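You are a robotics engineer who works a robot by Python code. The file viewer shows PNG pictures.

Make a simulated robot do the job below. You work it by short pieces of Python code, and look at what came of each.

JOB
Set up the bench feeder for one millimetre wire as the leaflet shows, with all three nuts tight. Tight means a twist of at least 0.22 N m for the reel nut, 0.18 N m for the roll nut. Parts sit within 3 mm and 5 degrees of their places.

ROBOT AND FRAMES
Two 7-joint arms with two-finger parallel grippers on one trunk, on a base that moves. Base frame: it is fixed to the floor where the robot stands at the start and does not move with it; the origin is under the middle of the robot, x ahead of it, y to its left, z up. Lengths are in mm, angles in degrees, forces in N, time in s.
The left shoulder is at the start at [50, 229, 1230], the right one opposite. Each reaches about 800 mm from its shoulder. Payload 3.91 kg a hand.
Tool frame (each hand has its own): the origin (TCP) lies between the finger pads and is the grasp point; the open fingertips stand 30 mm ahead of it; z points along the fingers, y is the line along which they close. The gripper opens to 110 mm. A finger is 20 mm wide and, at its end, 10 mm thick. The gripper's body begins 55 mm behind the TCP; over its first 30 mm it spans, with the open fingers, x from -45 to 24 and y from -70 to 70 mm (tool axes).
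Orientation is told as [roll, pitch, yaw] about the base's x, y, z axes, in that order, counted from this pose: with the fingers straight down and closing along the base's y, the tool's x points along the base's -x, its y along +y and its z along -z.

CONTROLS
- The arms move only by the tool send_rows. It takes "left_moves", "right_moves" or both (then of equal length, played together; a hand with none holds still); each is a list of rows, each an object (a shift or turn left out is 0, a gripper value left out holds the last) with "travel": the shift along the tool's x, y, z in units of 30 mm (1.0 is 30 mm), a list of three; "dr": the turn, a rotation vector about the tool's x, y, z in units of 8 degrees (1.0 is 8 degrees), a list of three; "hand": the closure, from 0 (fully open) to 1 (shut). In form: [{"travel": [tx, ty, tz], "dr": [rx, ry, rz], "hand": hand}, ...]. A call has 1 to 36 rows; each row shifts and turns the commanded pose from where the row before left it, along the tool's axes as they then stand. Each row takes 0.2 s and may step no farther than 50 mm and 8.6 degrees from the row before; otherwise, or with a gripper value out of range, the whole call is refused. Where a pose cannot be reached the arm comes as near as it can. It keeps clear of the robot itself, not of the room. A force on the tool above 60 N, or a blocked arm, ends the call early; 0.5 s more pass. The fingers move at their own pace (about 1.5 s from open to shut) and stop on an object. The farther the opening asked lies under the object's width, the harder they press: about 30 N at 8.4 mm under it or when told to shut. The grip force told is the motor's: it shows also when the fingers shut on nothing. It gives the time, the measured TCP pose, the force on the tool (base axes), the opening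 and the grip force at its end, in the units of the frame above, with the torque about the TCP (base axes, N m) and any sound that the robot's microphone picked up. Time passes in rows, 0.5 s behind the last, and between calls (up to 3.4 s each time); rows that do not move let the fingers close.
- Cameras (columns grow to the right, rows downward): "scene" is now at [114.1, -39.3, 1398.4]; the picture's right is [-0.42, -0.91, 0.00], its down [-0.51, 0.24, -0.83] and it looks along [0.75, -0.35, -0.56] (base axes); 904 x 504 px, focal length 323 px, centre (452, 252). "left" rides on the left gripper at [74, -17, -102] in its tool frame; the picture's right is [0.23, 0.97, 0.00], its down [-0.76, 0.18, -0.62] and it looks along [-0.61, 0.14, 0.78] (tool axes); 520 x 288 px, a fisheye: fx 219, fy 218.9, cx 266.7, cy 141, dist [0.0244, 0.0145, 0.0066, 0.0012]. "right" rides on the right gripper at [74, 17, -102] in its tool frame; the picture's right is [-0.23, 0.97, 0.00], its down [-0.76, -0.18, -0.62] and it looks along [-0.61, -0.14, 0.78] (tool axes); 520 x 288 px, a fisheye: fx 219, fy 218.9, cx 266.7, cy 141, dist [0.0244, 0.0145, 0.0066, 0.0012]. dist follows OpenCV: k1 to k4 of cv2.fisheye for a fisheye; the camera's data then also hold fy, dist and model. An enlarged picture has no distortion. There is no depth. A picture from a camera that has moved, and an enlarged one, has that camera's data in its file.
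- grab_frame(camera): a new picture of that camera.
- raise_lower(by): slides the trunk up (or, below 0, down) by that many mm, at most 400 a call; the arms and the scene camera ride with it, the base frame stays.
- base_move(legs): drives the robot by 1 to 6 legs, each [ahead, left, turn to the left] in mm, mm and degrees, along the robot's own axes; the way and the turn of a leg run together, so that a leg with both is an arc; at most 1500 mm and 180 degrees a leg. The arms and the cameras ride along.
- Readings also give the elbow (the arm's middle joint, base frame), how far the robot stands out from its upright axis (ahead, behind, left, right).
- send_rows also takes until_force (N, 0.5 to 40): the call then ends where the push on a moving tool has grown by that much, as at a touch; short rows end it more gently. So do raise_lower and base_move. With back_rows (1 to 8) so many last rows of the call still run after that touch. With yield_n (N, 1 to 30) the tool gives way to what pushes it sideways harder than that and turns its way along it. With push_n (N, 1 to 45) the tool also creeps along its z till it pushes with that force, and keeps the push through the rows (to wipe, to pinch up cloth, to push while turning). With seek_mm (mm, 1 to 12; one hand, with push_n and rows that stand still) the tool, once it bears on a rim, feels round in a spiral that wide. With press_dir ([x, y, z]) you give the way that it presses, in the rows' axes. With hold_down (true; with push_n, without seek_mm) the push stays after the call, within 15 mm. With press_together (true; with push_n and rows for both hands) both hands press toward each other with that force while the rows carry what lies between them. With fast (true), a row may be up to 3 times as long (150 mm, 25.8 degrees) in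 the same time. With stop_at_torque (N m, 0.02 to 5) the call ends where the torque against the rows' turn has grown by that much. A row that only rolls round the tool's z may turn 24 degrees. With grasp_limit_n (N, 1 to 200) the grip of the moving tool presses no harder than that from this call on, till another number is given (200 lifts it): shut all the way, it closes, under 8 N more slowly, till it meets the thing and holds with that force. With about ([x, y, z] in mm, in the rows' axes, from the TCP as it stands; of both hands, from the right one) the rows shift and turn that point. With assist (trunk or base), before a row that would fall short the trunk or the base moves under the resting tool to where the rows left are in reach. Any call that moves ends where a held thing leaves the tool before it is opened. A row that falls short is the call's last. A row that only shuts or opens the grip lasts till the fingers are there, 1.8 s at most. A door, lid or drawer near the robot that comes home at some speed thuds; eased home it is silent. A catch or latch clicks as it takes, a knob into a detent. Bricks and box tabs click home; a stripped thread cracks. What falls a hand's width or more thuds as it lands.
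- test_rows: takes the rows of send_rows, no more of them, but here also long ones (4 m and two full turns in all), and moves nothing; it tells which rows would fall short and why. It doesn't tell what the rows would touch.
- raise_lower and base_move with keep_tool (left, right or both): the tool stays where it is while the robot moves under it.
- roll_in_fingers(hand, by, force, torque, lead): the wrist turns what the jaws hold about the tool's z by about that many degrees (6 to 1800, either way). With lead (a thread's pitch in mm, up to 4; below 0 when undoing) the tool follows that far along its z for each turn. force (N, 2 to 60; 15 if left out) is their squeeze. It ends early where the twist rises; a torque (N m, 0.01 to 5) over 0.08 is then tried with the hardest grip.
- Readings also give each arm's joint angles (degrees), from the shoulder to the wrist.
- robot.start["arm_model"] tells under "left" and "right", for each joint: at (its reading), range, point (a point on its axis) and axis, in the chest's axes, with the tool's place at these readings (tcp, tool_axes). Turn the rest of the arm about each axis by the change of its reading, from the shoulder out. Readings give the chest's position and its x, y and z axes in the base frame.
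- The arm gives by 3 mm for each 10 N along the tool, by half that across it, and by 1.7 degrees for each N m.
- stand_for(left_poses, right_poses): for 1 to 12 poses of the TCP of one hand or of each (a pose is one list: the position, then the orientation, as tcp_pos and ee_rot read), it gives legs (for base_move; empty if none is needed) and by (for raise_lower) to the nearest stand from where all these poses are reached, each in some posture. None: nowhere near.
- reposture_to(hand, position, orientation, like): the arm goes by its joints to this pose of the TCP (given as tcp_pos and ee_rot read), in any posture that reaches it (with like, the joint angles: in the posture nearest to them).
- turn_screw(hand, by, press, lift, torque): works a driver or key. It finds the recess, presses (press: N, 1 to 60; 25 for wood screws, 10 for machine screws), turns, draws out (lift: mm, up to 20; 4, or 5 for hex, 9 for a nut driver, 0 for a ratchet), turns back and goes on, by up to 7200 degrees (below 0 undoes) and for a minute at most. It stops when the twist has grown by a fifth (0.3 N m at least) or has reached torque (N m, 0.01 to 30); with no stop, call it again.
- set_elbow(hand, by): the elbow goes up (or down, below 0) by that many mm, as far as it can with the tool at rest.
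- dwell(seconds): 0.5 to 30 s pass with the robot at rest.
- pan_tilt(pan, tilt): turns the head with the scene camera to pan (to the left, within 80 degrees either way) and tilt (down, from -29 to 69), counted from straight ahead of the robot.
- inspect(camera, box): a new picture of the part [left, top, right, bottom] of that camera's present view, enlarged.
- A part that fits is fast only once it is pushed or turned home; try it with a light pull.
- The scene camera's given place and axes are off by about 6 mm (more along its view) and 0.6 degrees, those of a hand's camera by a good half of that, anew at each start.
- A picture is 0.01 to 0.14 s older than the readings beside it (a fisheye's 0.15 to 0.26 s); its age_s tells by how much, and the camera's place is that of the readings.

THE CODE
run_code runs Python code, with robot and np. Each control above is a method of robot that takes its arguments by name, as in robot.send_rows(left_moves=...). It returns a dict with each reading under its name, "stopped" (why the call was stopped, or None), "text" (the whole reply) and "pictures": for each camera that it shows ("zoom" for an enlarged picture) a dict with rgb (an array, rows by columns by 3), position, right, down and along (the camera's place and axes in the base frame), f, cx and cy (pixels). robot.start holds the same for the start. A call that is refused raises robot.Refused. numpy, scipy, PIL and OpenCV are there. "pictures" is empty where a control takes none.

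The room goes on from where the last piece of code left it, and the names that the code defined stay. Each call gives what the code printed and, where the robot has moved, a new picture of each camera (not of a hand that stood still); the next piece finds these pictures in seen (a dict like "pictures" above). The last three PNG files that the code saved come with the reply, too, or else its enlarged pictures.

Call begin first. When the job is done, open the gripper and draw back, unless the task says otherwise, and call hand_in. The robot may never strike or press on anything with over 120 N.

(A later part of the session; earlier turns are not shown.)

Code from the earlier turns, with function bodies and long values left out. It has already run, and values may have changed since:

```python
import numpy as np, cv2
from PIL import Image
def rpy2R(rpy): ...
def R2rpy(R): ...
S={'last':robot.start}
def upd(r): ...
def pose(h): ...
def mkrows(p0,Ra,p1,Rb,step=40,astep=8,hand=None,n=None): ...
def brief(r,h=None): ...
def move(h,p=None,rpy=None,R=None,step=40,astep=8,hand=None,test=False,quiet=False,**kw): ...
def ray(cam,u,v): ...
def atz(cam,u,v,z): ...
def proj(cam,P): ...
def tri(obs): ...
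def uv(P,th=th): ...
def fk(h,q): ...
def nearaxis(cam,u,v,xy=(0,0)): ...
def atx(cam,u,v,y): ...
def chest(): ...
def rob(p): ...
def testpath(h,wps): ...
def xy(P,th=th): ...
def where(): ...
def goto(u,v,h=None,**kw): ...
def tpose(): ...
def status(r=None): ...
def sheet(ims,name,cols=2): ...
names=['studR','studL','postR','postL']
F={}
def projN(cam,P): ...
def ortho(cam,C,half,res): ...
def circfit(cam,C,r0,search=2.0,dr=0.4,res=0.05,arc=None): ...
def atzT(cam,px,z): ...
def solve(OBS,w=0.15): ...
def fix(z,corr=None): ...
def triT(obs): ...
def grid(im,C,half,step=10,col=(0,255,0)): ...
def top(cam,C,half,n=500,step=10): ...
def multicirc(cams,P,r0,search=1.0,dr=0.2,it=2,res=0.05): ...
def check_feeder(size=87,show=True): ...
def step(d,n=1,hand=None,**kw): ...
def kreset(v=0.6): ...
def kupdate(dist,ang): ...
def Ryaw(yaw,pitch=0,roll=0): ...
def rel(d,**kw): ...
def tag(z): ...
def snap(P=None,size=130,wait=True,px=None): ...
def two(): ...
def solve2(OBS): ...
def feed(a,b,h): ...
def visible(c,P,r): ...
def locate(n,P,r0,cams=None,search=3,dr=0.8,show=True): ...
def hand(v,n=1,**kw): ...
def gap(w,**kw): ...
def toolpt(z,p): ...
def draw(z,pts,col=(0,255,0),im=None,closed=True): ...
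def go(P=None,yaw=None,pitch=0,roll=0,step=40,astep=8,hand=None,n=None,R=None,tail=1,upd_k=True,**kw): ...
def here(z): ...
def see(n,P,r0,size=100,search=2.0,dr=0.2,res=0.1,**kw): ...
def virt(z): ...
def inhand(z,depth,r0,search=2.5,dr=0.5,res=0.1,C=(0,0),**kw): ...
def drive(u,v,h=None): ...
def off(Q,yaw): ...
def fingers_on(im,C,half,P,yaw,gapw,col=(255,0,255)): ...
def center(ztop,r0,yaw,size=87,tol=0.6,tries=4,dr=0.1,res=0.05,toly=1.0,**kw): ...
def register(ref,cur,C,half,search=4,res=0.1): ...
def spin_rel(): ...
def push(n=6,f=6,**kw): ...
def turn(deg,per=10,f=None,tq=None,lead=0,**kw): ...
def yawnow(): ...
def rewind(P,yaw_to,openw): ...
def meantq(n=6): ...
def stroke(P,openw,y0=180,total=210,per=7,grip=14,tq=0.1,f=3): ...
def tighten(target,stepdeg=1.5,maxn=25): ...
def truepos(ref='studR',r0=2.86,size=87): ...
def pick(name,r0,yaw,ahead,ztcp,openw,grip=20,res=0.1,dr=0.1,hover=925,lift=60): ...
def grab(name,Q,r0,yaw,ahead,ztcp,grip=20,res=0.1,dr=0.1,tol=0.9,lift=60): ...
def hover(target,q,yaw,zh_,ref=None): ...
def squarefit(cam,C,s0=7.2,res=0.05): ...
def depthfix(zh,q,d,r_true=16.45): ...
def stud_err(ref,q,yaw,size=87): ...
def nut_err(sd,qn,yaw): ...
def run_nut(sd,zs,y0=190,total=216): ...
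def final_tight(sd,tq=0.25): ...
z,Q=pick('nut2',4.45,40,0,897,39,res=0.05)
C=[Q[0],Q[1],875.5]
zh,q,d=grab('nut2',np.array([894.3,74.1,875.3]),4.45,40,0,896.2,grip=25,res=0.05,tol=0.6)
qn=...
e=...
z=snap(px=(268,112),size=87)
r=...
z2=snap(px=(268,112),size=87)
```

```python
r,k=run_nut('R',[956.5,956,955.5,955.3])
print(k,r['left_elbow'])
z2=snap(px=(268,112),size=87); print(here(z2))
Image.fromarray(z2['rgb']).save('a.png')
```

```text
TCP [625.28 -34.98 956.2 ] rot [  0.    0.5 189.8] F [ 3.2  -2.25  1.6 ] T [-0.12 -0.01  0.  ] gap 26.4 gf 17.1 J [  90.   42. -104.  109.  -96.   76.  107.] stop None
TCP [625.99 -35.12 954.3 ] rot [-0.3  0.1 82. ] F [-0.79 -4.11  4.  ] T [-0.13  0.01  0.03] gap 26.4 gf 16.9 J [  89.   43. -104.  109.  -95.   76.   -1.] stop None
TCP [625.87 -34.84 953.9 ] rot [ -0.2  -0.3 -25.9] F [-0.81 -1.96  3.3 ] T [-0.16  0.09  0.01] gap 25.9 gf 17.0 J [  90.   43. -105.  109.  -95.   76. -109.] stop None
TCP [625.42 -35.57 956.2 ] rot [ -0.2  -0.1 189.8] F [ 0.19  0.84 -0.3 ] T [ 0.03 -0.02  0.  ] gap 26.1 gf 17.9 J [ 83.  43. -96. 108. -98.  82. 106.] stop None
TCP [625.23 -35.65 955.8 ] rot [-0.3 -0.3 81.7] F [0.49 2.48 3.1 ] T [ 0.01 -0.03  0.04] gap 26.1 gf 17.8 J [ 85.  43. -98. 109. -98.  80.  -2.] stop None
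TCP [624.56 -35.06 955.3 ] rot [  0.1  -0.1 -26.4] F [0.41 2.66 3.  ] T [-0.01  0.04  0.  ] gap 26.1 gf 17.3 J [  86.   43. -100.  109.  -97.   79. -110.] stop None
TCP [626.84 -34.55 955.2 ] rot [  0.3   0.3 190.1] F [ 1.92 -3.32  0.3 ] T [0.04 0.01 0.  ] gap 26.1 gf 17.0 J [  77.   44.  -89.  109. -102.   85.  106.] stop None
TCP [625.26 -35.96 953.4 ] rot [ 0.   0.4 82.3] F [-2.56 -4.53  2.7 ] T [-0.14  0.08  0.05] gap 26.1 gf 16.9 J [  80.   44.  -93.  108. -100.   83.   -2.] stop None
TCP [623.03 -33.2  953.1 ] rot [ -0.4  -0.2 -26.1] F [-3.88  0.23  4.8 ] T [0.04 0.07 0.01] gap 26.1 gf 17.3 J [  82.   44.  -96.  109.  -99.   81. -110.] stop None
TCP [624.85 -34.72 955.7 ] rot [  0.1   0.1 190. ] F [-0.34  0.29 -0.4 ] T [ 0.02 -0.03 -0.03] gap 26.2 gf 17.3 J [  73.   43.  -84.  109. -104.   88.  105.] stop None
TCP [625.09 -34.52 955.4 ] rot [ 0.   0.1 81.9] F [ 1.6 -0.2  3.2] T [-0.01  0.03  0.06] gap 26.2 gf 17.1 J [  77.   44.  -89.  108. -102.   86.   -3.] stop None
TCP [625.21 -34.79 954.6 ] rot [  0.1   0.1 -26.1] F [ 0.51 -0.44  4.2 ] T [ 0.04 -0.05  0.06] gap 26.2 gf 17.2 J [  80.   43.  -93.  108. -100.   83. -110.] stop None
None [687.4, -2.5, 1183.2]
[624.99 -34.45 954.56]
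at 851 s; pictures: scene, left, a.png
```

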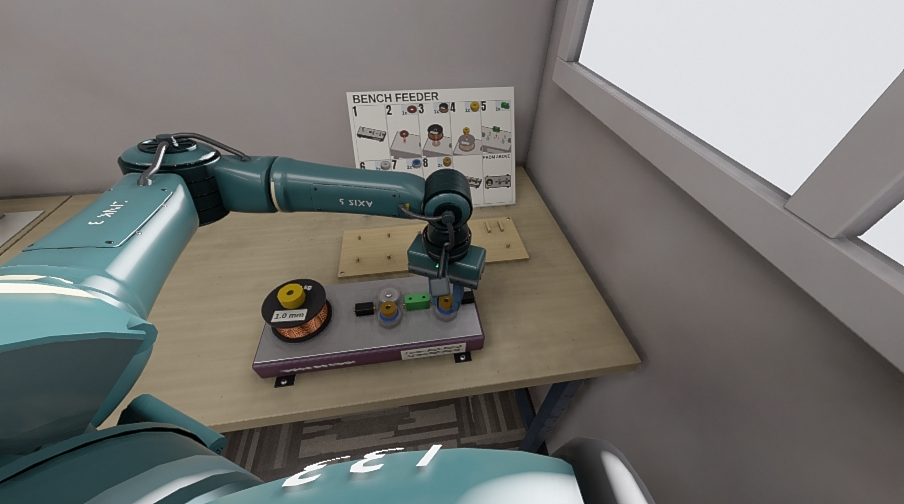

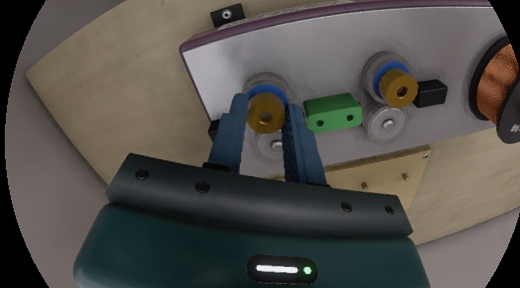

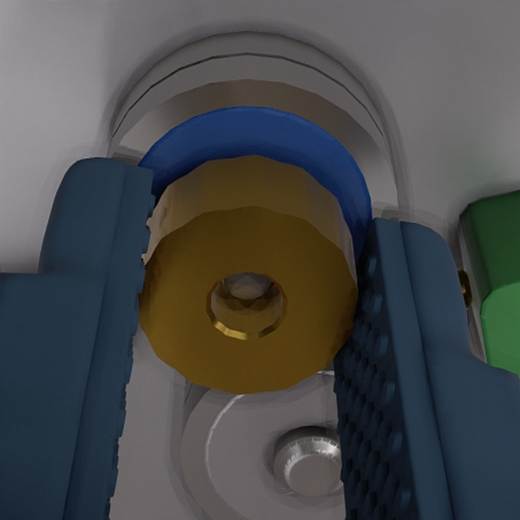

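```python
r,k=run_nut('R',[955.3,955.2,955.2])
print(k,r['left_elbow'])
z2=snap(px=(268,112),size=87); print(here(z2))
Image.fromarray(z2['rgb']).save('a.png')
```

```text
TCP [627.42 -33.34 954.9 ] rot [  0.1  -0.2 189.9] F [ 1.81 -5.42 -0.1 ] T [-0.17 -0.02  0.02] gap 26.3 gf 18.0 J [  69.   43.  -79.  108. -106.   91.  103.] stop None
TCP [624.4  -35.99 953.9 ] rot [ 0.   0.6 82. ] F [-1.49 -7.65  5.1 ] T [-0.2   0.02  0.  ] gap 26.3 gf 17.5 J [  73.   44.  -85.  108. -103.   87.   -3.] stop None
TCP [624.57 -34.84 952.8 ] rot [ -0.5   0.3 -26.2] F [-2.84 -4.64  2.4 ] T [-0.1   0.02  0.03] gap 26.3 gf 17.3 J [  77.   44.  -90.  108. -101.   84. -111.] stop None
TCP [625.54 -34.55 954.  ] rot [ -0.1   0.  189.9] F [ 1.21 -3.18 -0.3 ] T [-0.   -0.02  0.01] gap 26.2 gf 17.1 J [  65.   42.  -74.  108. -108.   94.  103.] stop None
TCP [624.62 -35.47 953.6 ] rot [-0.1  0.3 81.9] F [-0.06 -5.33  3.5 ] T [-0.13  0.03 -0.01] gap 26.2 gf 16.5 J [  71.   43.  -81.  109. -105.   90.   -4.] stop None
TCP [626.52 -34.57 953.9 ] rot [-0.2 -0.2 23.6] F [ 1.48 -0.69  0.2 ] T [-0.04 -0.02 -0.08] gap 25.4 gf 17.2 J [  74.   44.  -85.  108. -104.   88.  -62.] stop stopped in row 11 (left hand): the torque grew by the amount asked; the commanded pose is now the measured one
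1 [685.3, 5.7, 1158.5]
[626.32 -34.16 954.17]
at 877 s; pictures: scene, left, a.png
```

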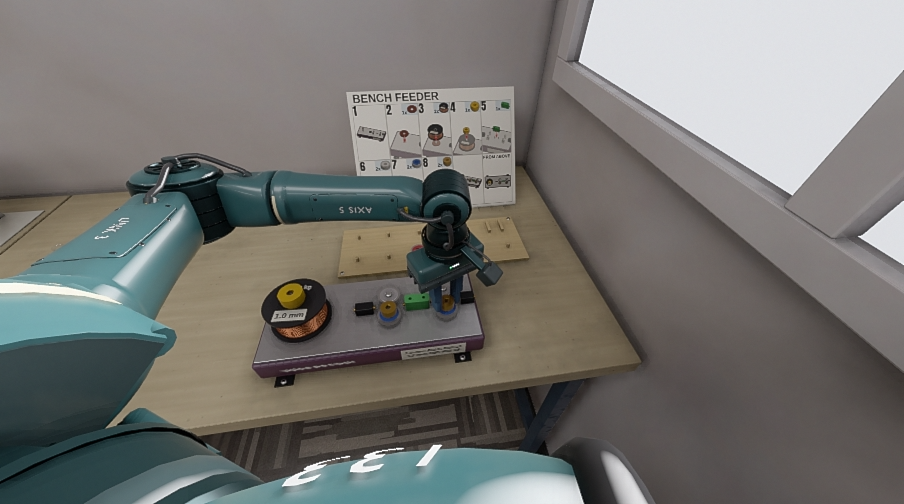

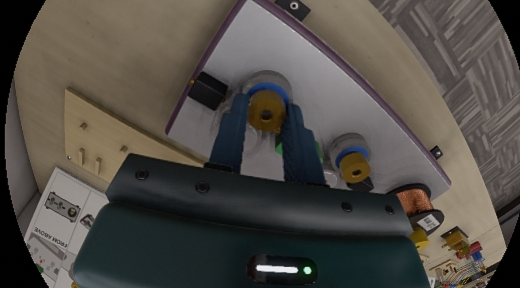

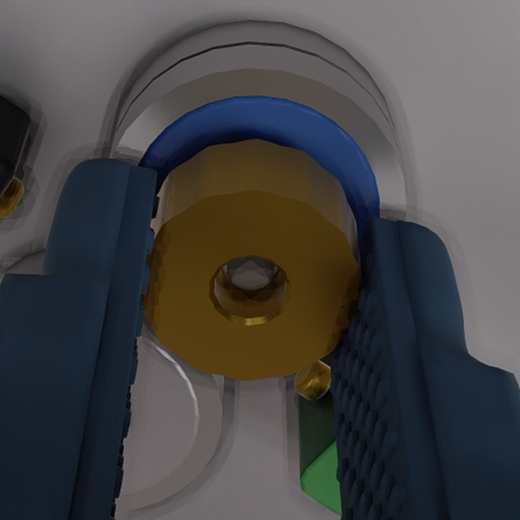

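```python
r,zb,zc=final_tight('R')
if r['stopped']:
    r=upd(robot.send_rows(left_moves=[{'dr':[0,0,1.5/8]}]*2)); status(r)
zd=snap(px=(268,112),size=87); status()
sheet([zb,zc,zd],'a.png',cols=3)
```

```text
TCP [624.6  -33.85 954.4 ] rot [  0.1   0.1 149.9] F [-0.92 -2.22  0.4 ] T [-0.09  0.01 -0.01] gap 25.9 gf 29.4 J [  66.   42.  -75.  109. -107.   94.   63.] stop None
TCP [624.6  -33.85 954.4 ] rot [  0.1   0.1 149.9] F [-0.55 -2.07  0.1 ] T [-0.05 -0.02  0.  ] gap 25.9 gf 30.3 J [  66.   42.  -75.  109. -107.   93.   63.] stop None
TCP [625.05 -35.72 955.7 ] rot [-0.1 -0.3 92. ] F [ 0.55  0.23 -0.8 ] T [ 0.04  0.02 -0.18] gap 24.9 gf 30.1 J [  69.   43.  -79.  108. -106.   92.    6.] stop stopped in row 25 (left hand): the torque grew by the amount asked; the commanded pose is now the measured one
TCP [625.05 -35.72 955.7 ] rot [-0.1 -0.1 92.2] F [-0.09 -0.04 -0.3 ] T [-0.03 -0.02 -0.12] gap 24.9 gf 30.2 J [  69.   43.  -79.  108. -106.   92.    6.] stop None
TCP [625.05 -35.72 955.7 ] rot [-0.1 -0.2 90.2] F [-0.68 -0.18  0.6 ] T [ 0.   -0.03  0.28] gap 24.9 gf 29.9 J [  69.   43.  -80.  108. -106.   91.    4.] stop None
TCP [625.05 -35.72 955.7 ] rot [-0.1 -0.2 89.9] F [-0.19  0.46 -0.8 ] T [-0.    0.01  0.12] gap 24.9 gf 29.8 J [  69.   43.  -80.  108. -106.   91.    4.] stop None
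at 892 s; pictures: scene, left, a.png
```

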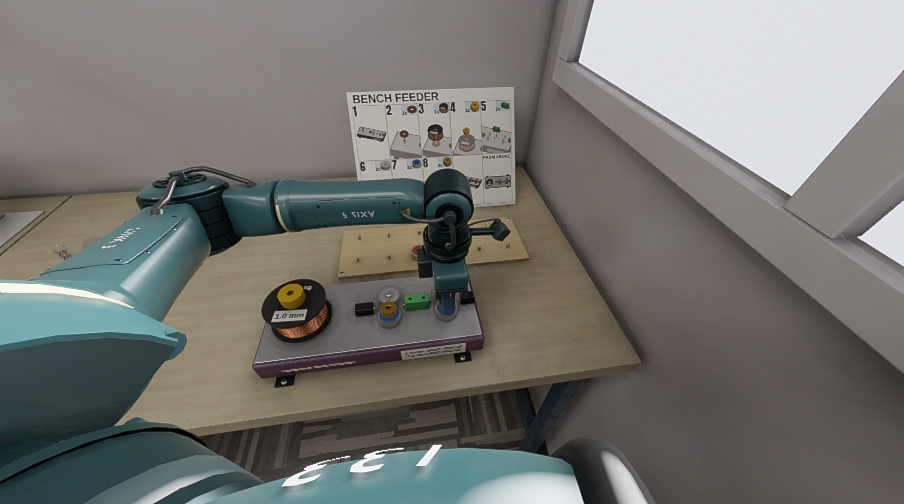

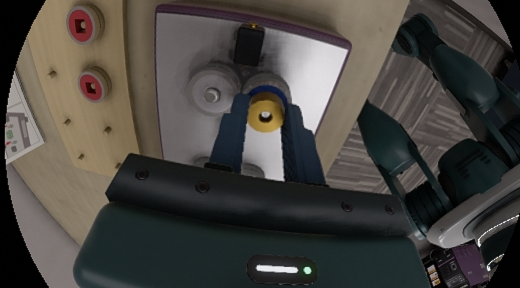

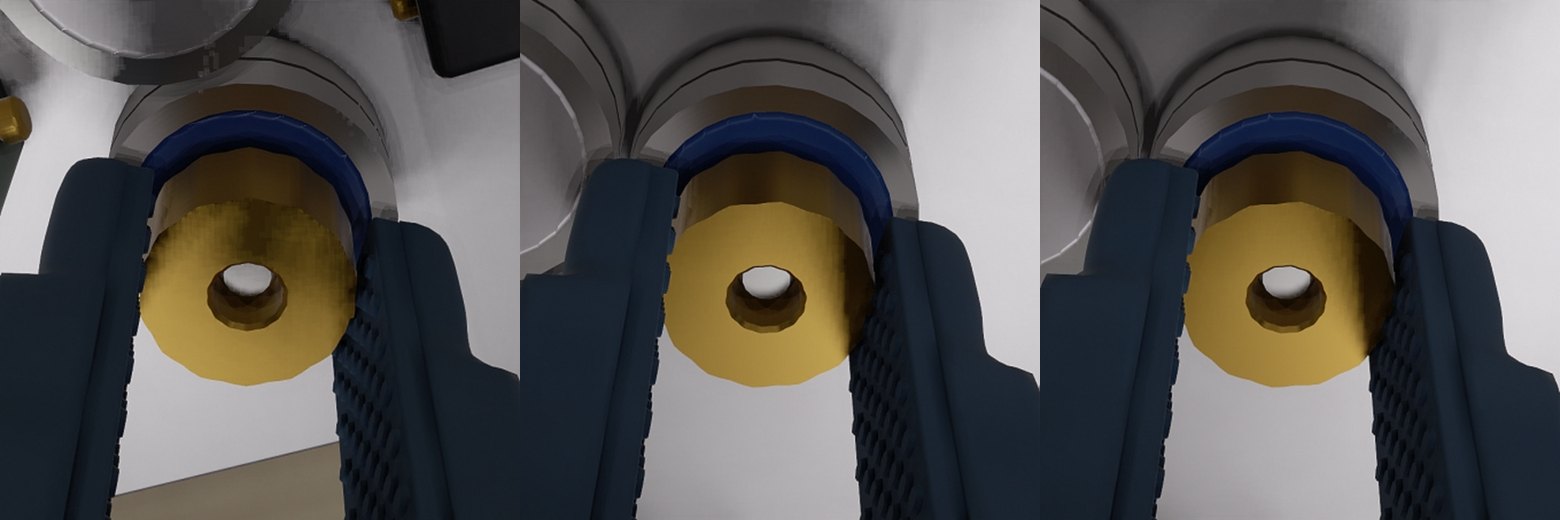

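```python
r=gap(34); kreset()
rel([0,0,25],step=8); go([640,15,1015],90,step=25,hand=0.0)
FIN=[]
for P,yaw in [([640,15,1015],90),([630,15,1015],170),([660,15,1015],10)]:
    go(P,yaw); a=snap([640,-30,920],110); b=snap([640,60,920],110,wait=False); FIN+=[a,b]
go([660,100,1060],10); FR=[]
for P,yaw in [([665,215,1060],10),([645,215,1060],90),([630,215,1060],170)]:
    go(P,yaw); FR.append(snap([642,215,955],150))
VIS=[]
for n,P,r0 in [('nutR',np.r_[F['studR'][:2],933.6],13.3),('nutL',np.r_[F['studL'][:2],933.6],13.3),('idlR',np.r_[F['postR'][:2],916.5],19.88),('idlL',np.r_[F['postL'][:2],916.5],19.88),('gR',F['gR'],2.97),('gL',F['gL'],2.97)]:
    try: locate(n,P,r0,cams=[c for c in FIN[(0 if n[-1]=='R' else 1)::2]],search=1.5,dr=0.1)
    except Exception as e: print(n,'no fit',e)
locate('reelnut',[642.4,215.8,972],5.3,cams=FR,search=1.5,dr=0.1)
locate('reeltop',[642.4,215.8,952],49.8,cams=FR,search=1.5,dr=0.2)
print({k:F[k] for k in names})
sheet([top(FIN[2],[645,-30,917],50,n=500),top(FIN[3],[645,60,917],50,n=500),top(FR[1],[642,215,952],60,n=500)],'a.png',cols=3)
```

```text
nutR [624.98 -33.99 934.09] r [13.22 13.3  13.21] res [0.97, 0.83, 0.23]
nutL [623.71  65.73 934.01] r [13.22 13.31 13.25] res [0.83, 0.83, 0.02]
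idlR [665.86 -33.63 916.18] r [19.82 19.91 19.81] res [0.92, 0.75, 0.27]
idlL [664.91  66.68 916.02] r [19.85 19.94 19.85] res [0.82, 0.77, 0.06]
gR [645.01   4.5  923.89] r [2.99 2.99 2.97] res [0.91, 0.8, 0.15]
gL [645.17  28.42 923.86] r [2.97 2.98 2.97] res [0.89, 0.79, 0.12]
reelnut [642.11 216.06 971.87] r [5.27 5.23 5.15] res [0.73, 0.94, 0.64]
reeltop [642.38 216.16 953.  ] r [49.43 49.44] res [0.51, 0.51]
{'studR': array([624.81, -34.21, 929.1 ]), 'studL': array([623.64,  65.41, 929.24]), 'postR': array([665.98, -33.77, 919.81]), 'postL': array([664.68,  66.07, 919.36])}
at 913 s; pictures: scene, left, a.png
```

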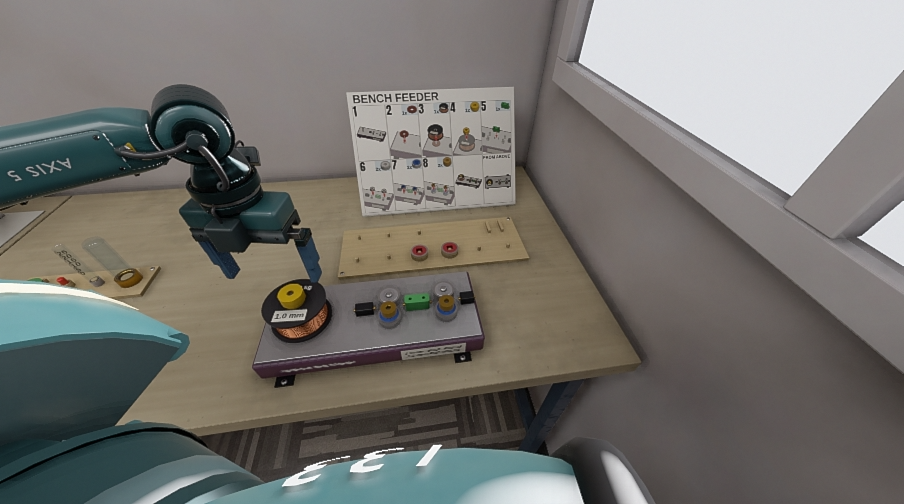

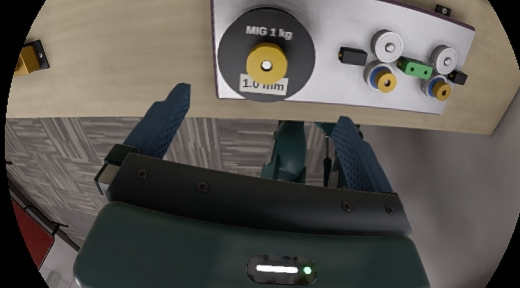

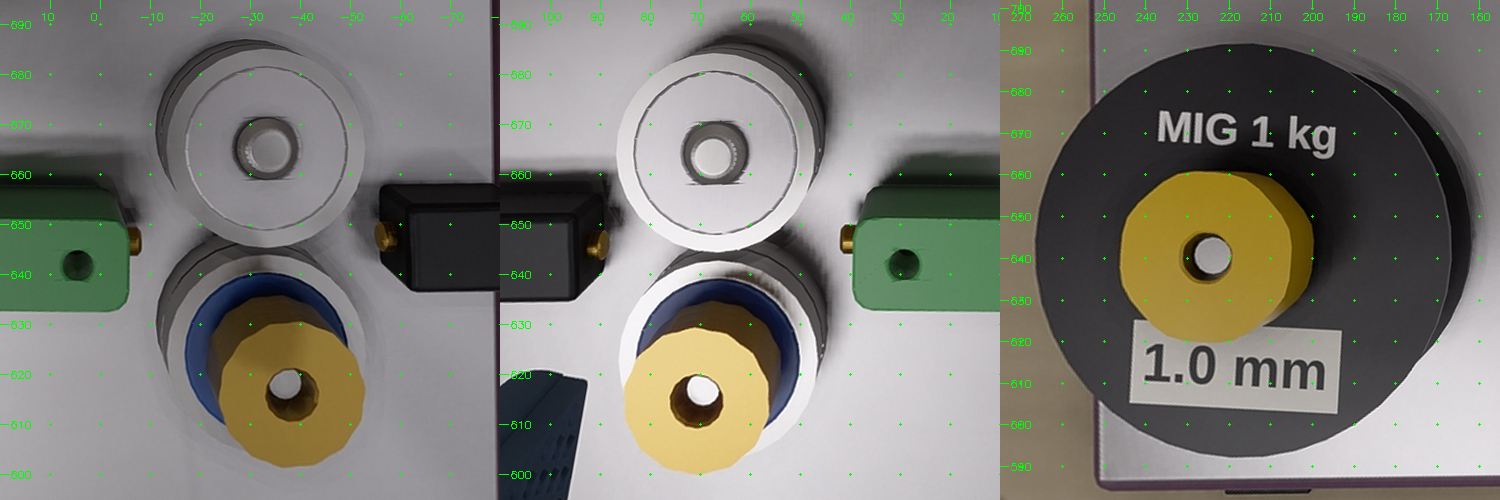

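```python
go([600,330,1120],120,step=25); go([520,480,1130],90,step=25); status()
a=robot.inspect(camera='scene',box=[240,205,540,395])['pictures']['zoom']
b=robot.inspect(camera='scene',box=[340,262,490,347])['pictures']['zoom']
c2=robot.inspect(camera='scene',box=[225,265,375,350])['pictures']['zoom']
brief(S['last'])
```

```text
TCP [ 522.35  479.28 1128.7 ] rot [ 0.   0.  90.3] F [ 0.49 -0.66  0.5 ] T [ 0.03 -0.02  0.01] gap 109.9 gf 0.0 J [ 85. 143. -71. 119. -78. 102. -82.] stop None
left pos [666.0, 242.9, 1128.7] rot [0.0, 0.0, 67.8] F [0.2, -0.8, 0.5] T [0.02, -0.03, 0.01] gap 109.9 gf 0.0 J [85.2, 143.1, -70.7, 119.0, -78.3, 102.2, -81.9] elb [402.9, 375.5, 1249.4]
right pos [-253.0, -22.6, 534.3] rot [1.2, -4.6, 51.9] F [0.5, -0.5, 0.6] T [-0.01, 0.0, -0.02] gap 109.9 gf 0.0 J [-23.3, 1.5, 130.8, 26.2, 16.8, -45.7, 110.2] elb [-77.4, -120.0, 947.2]
  stopped: None t 916.5 chest [175.4, -34.3, 1224.8]
at 917 s; pictures: scene, left, 1127_zoom.png, 1128_zoom.png, 1129_zoom.png
```

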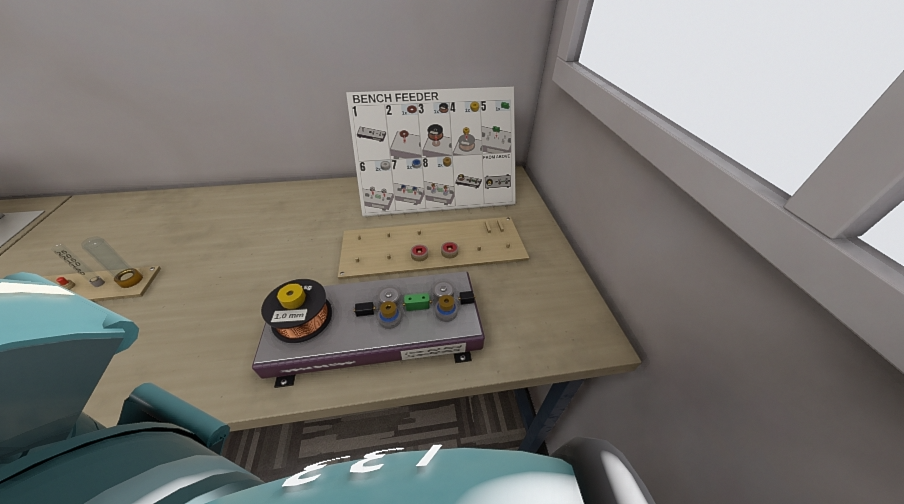

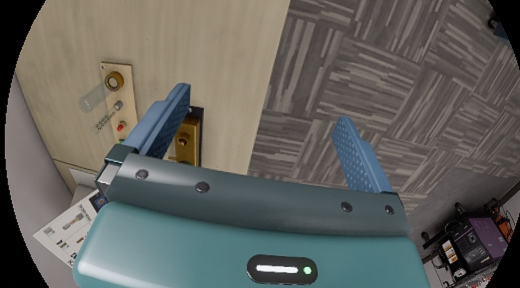

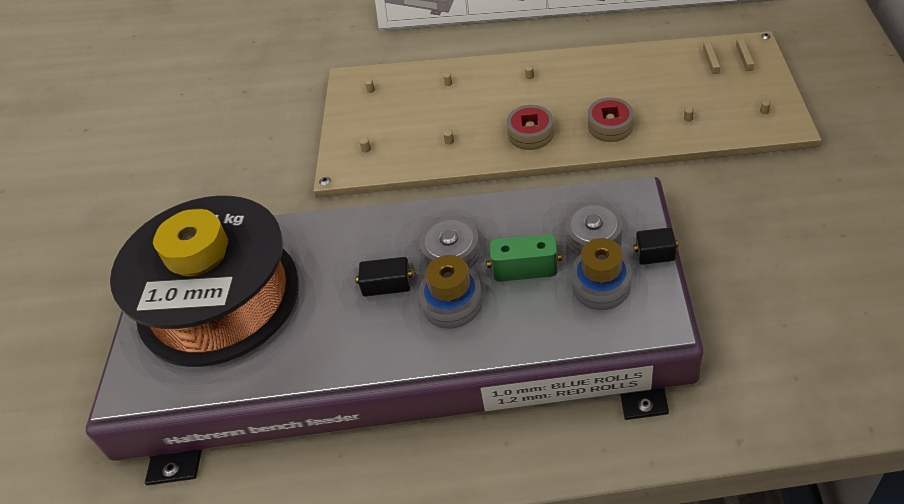

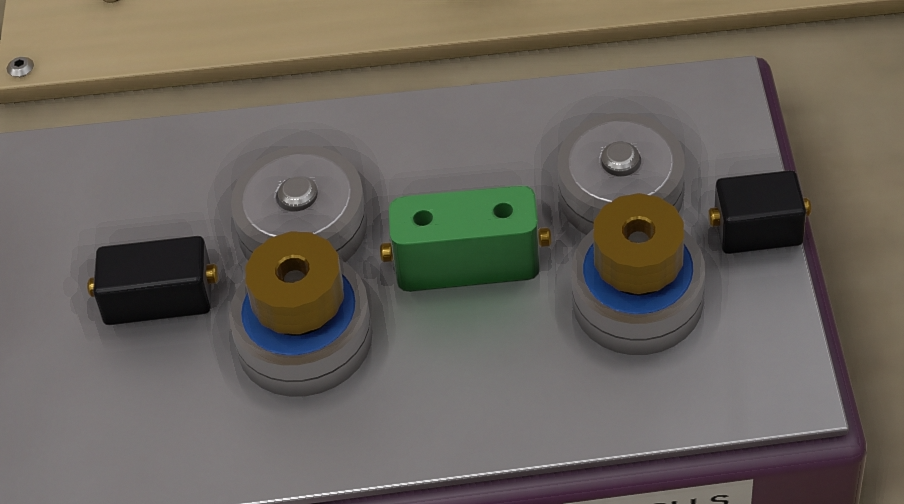

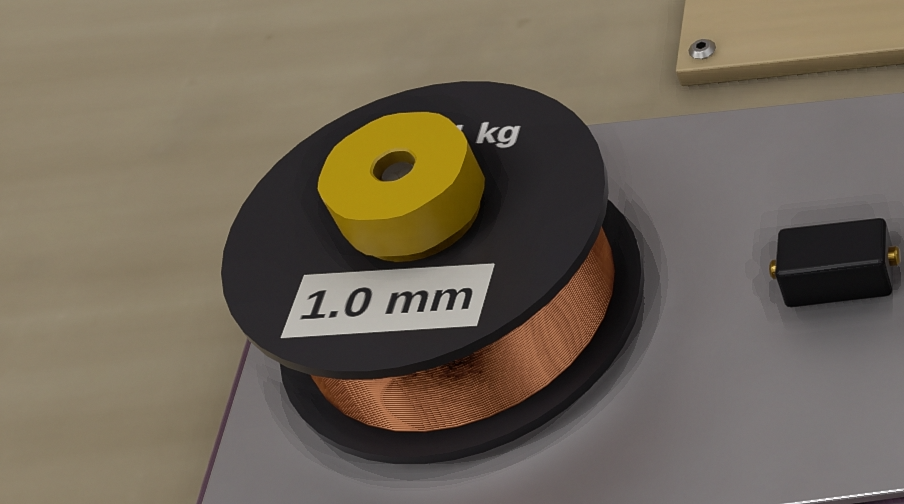

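Request:
hand_in()

```text
Handed in.
```

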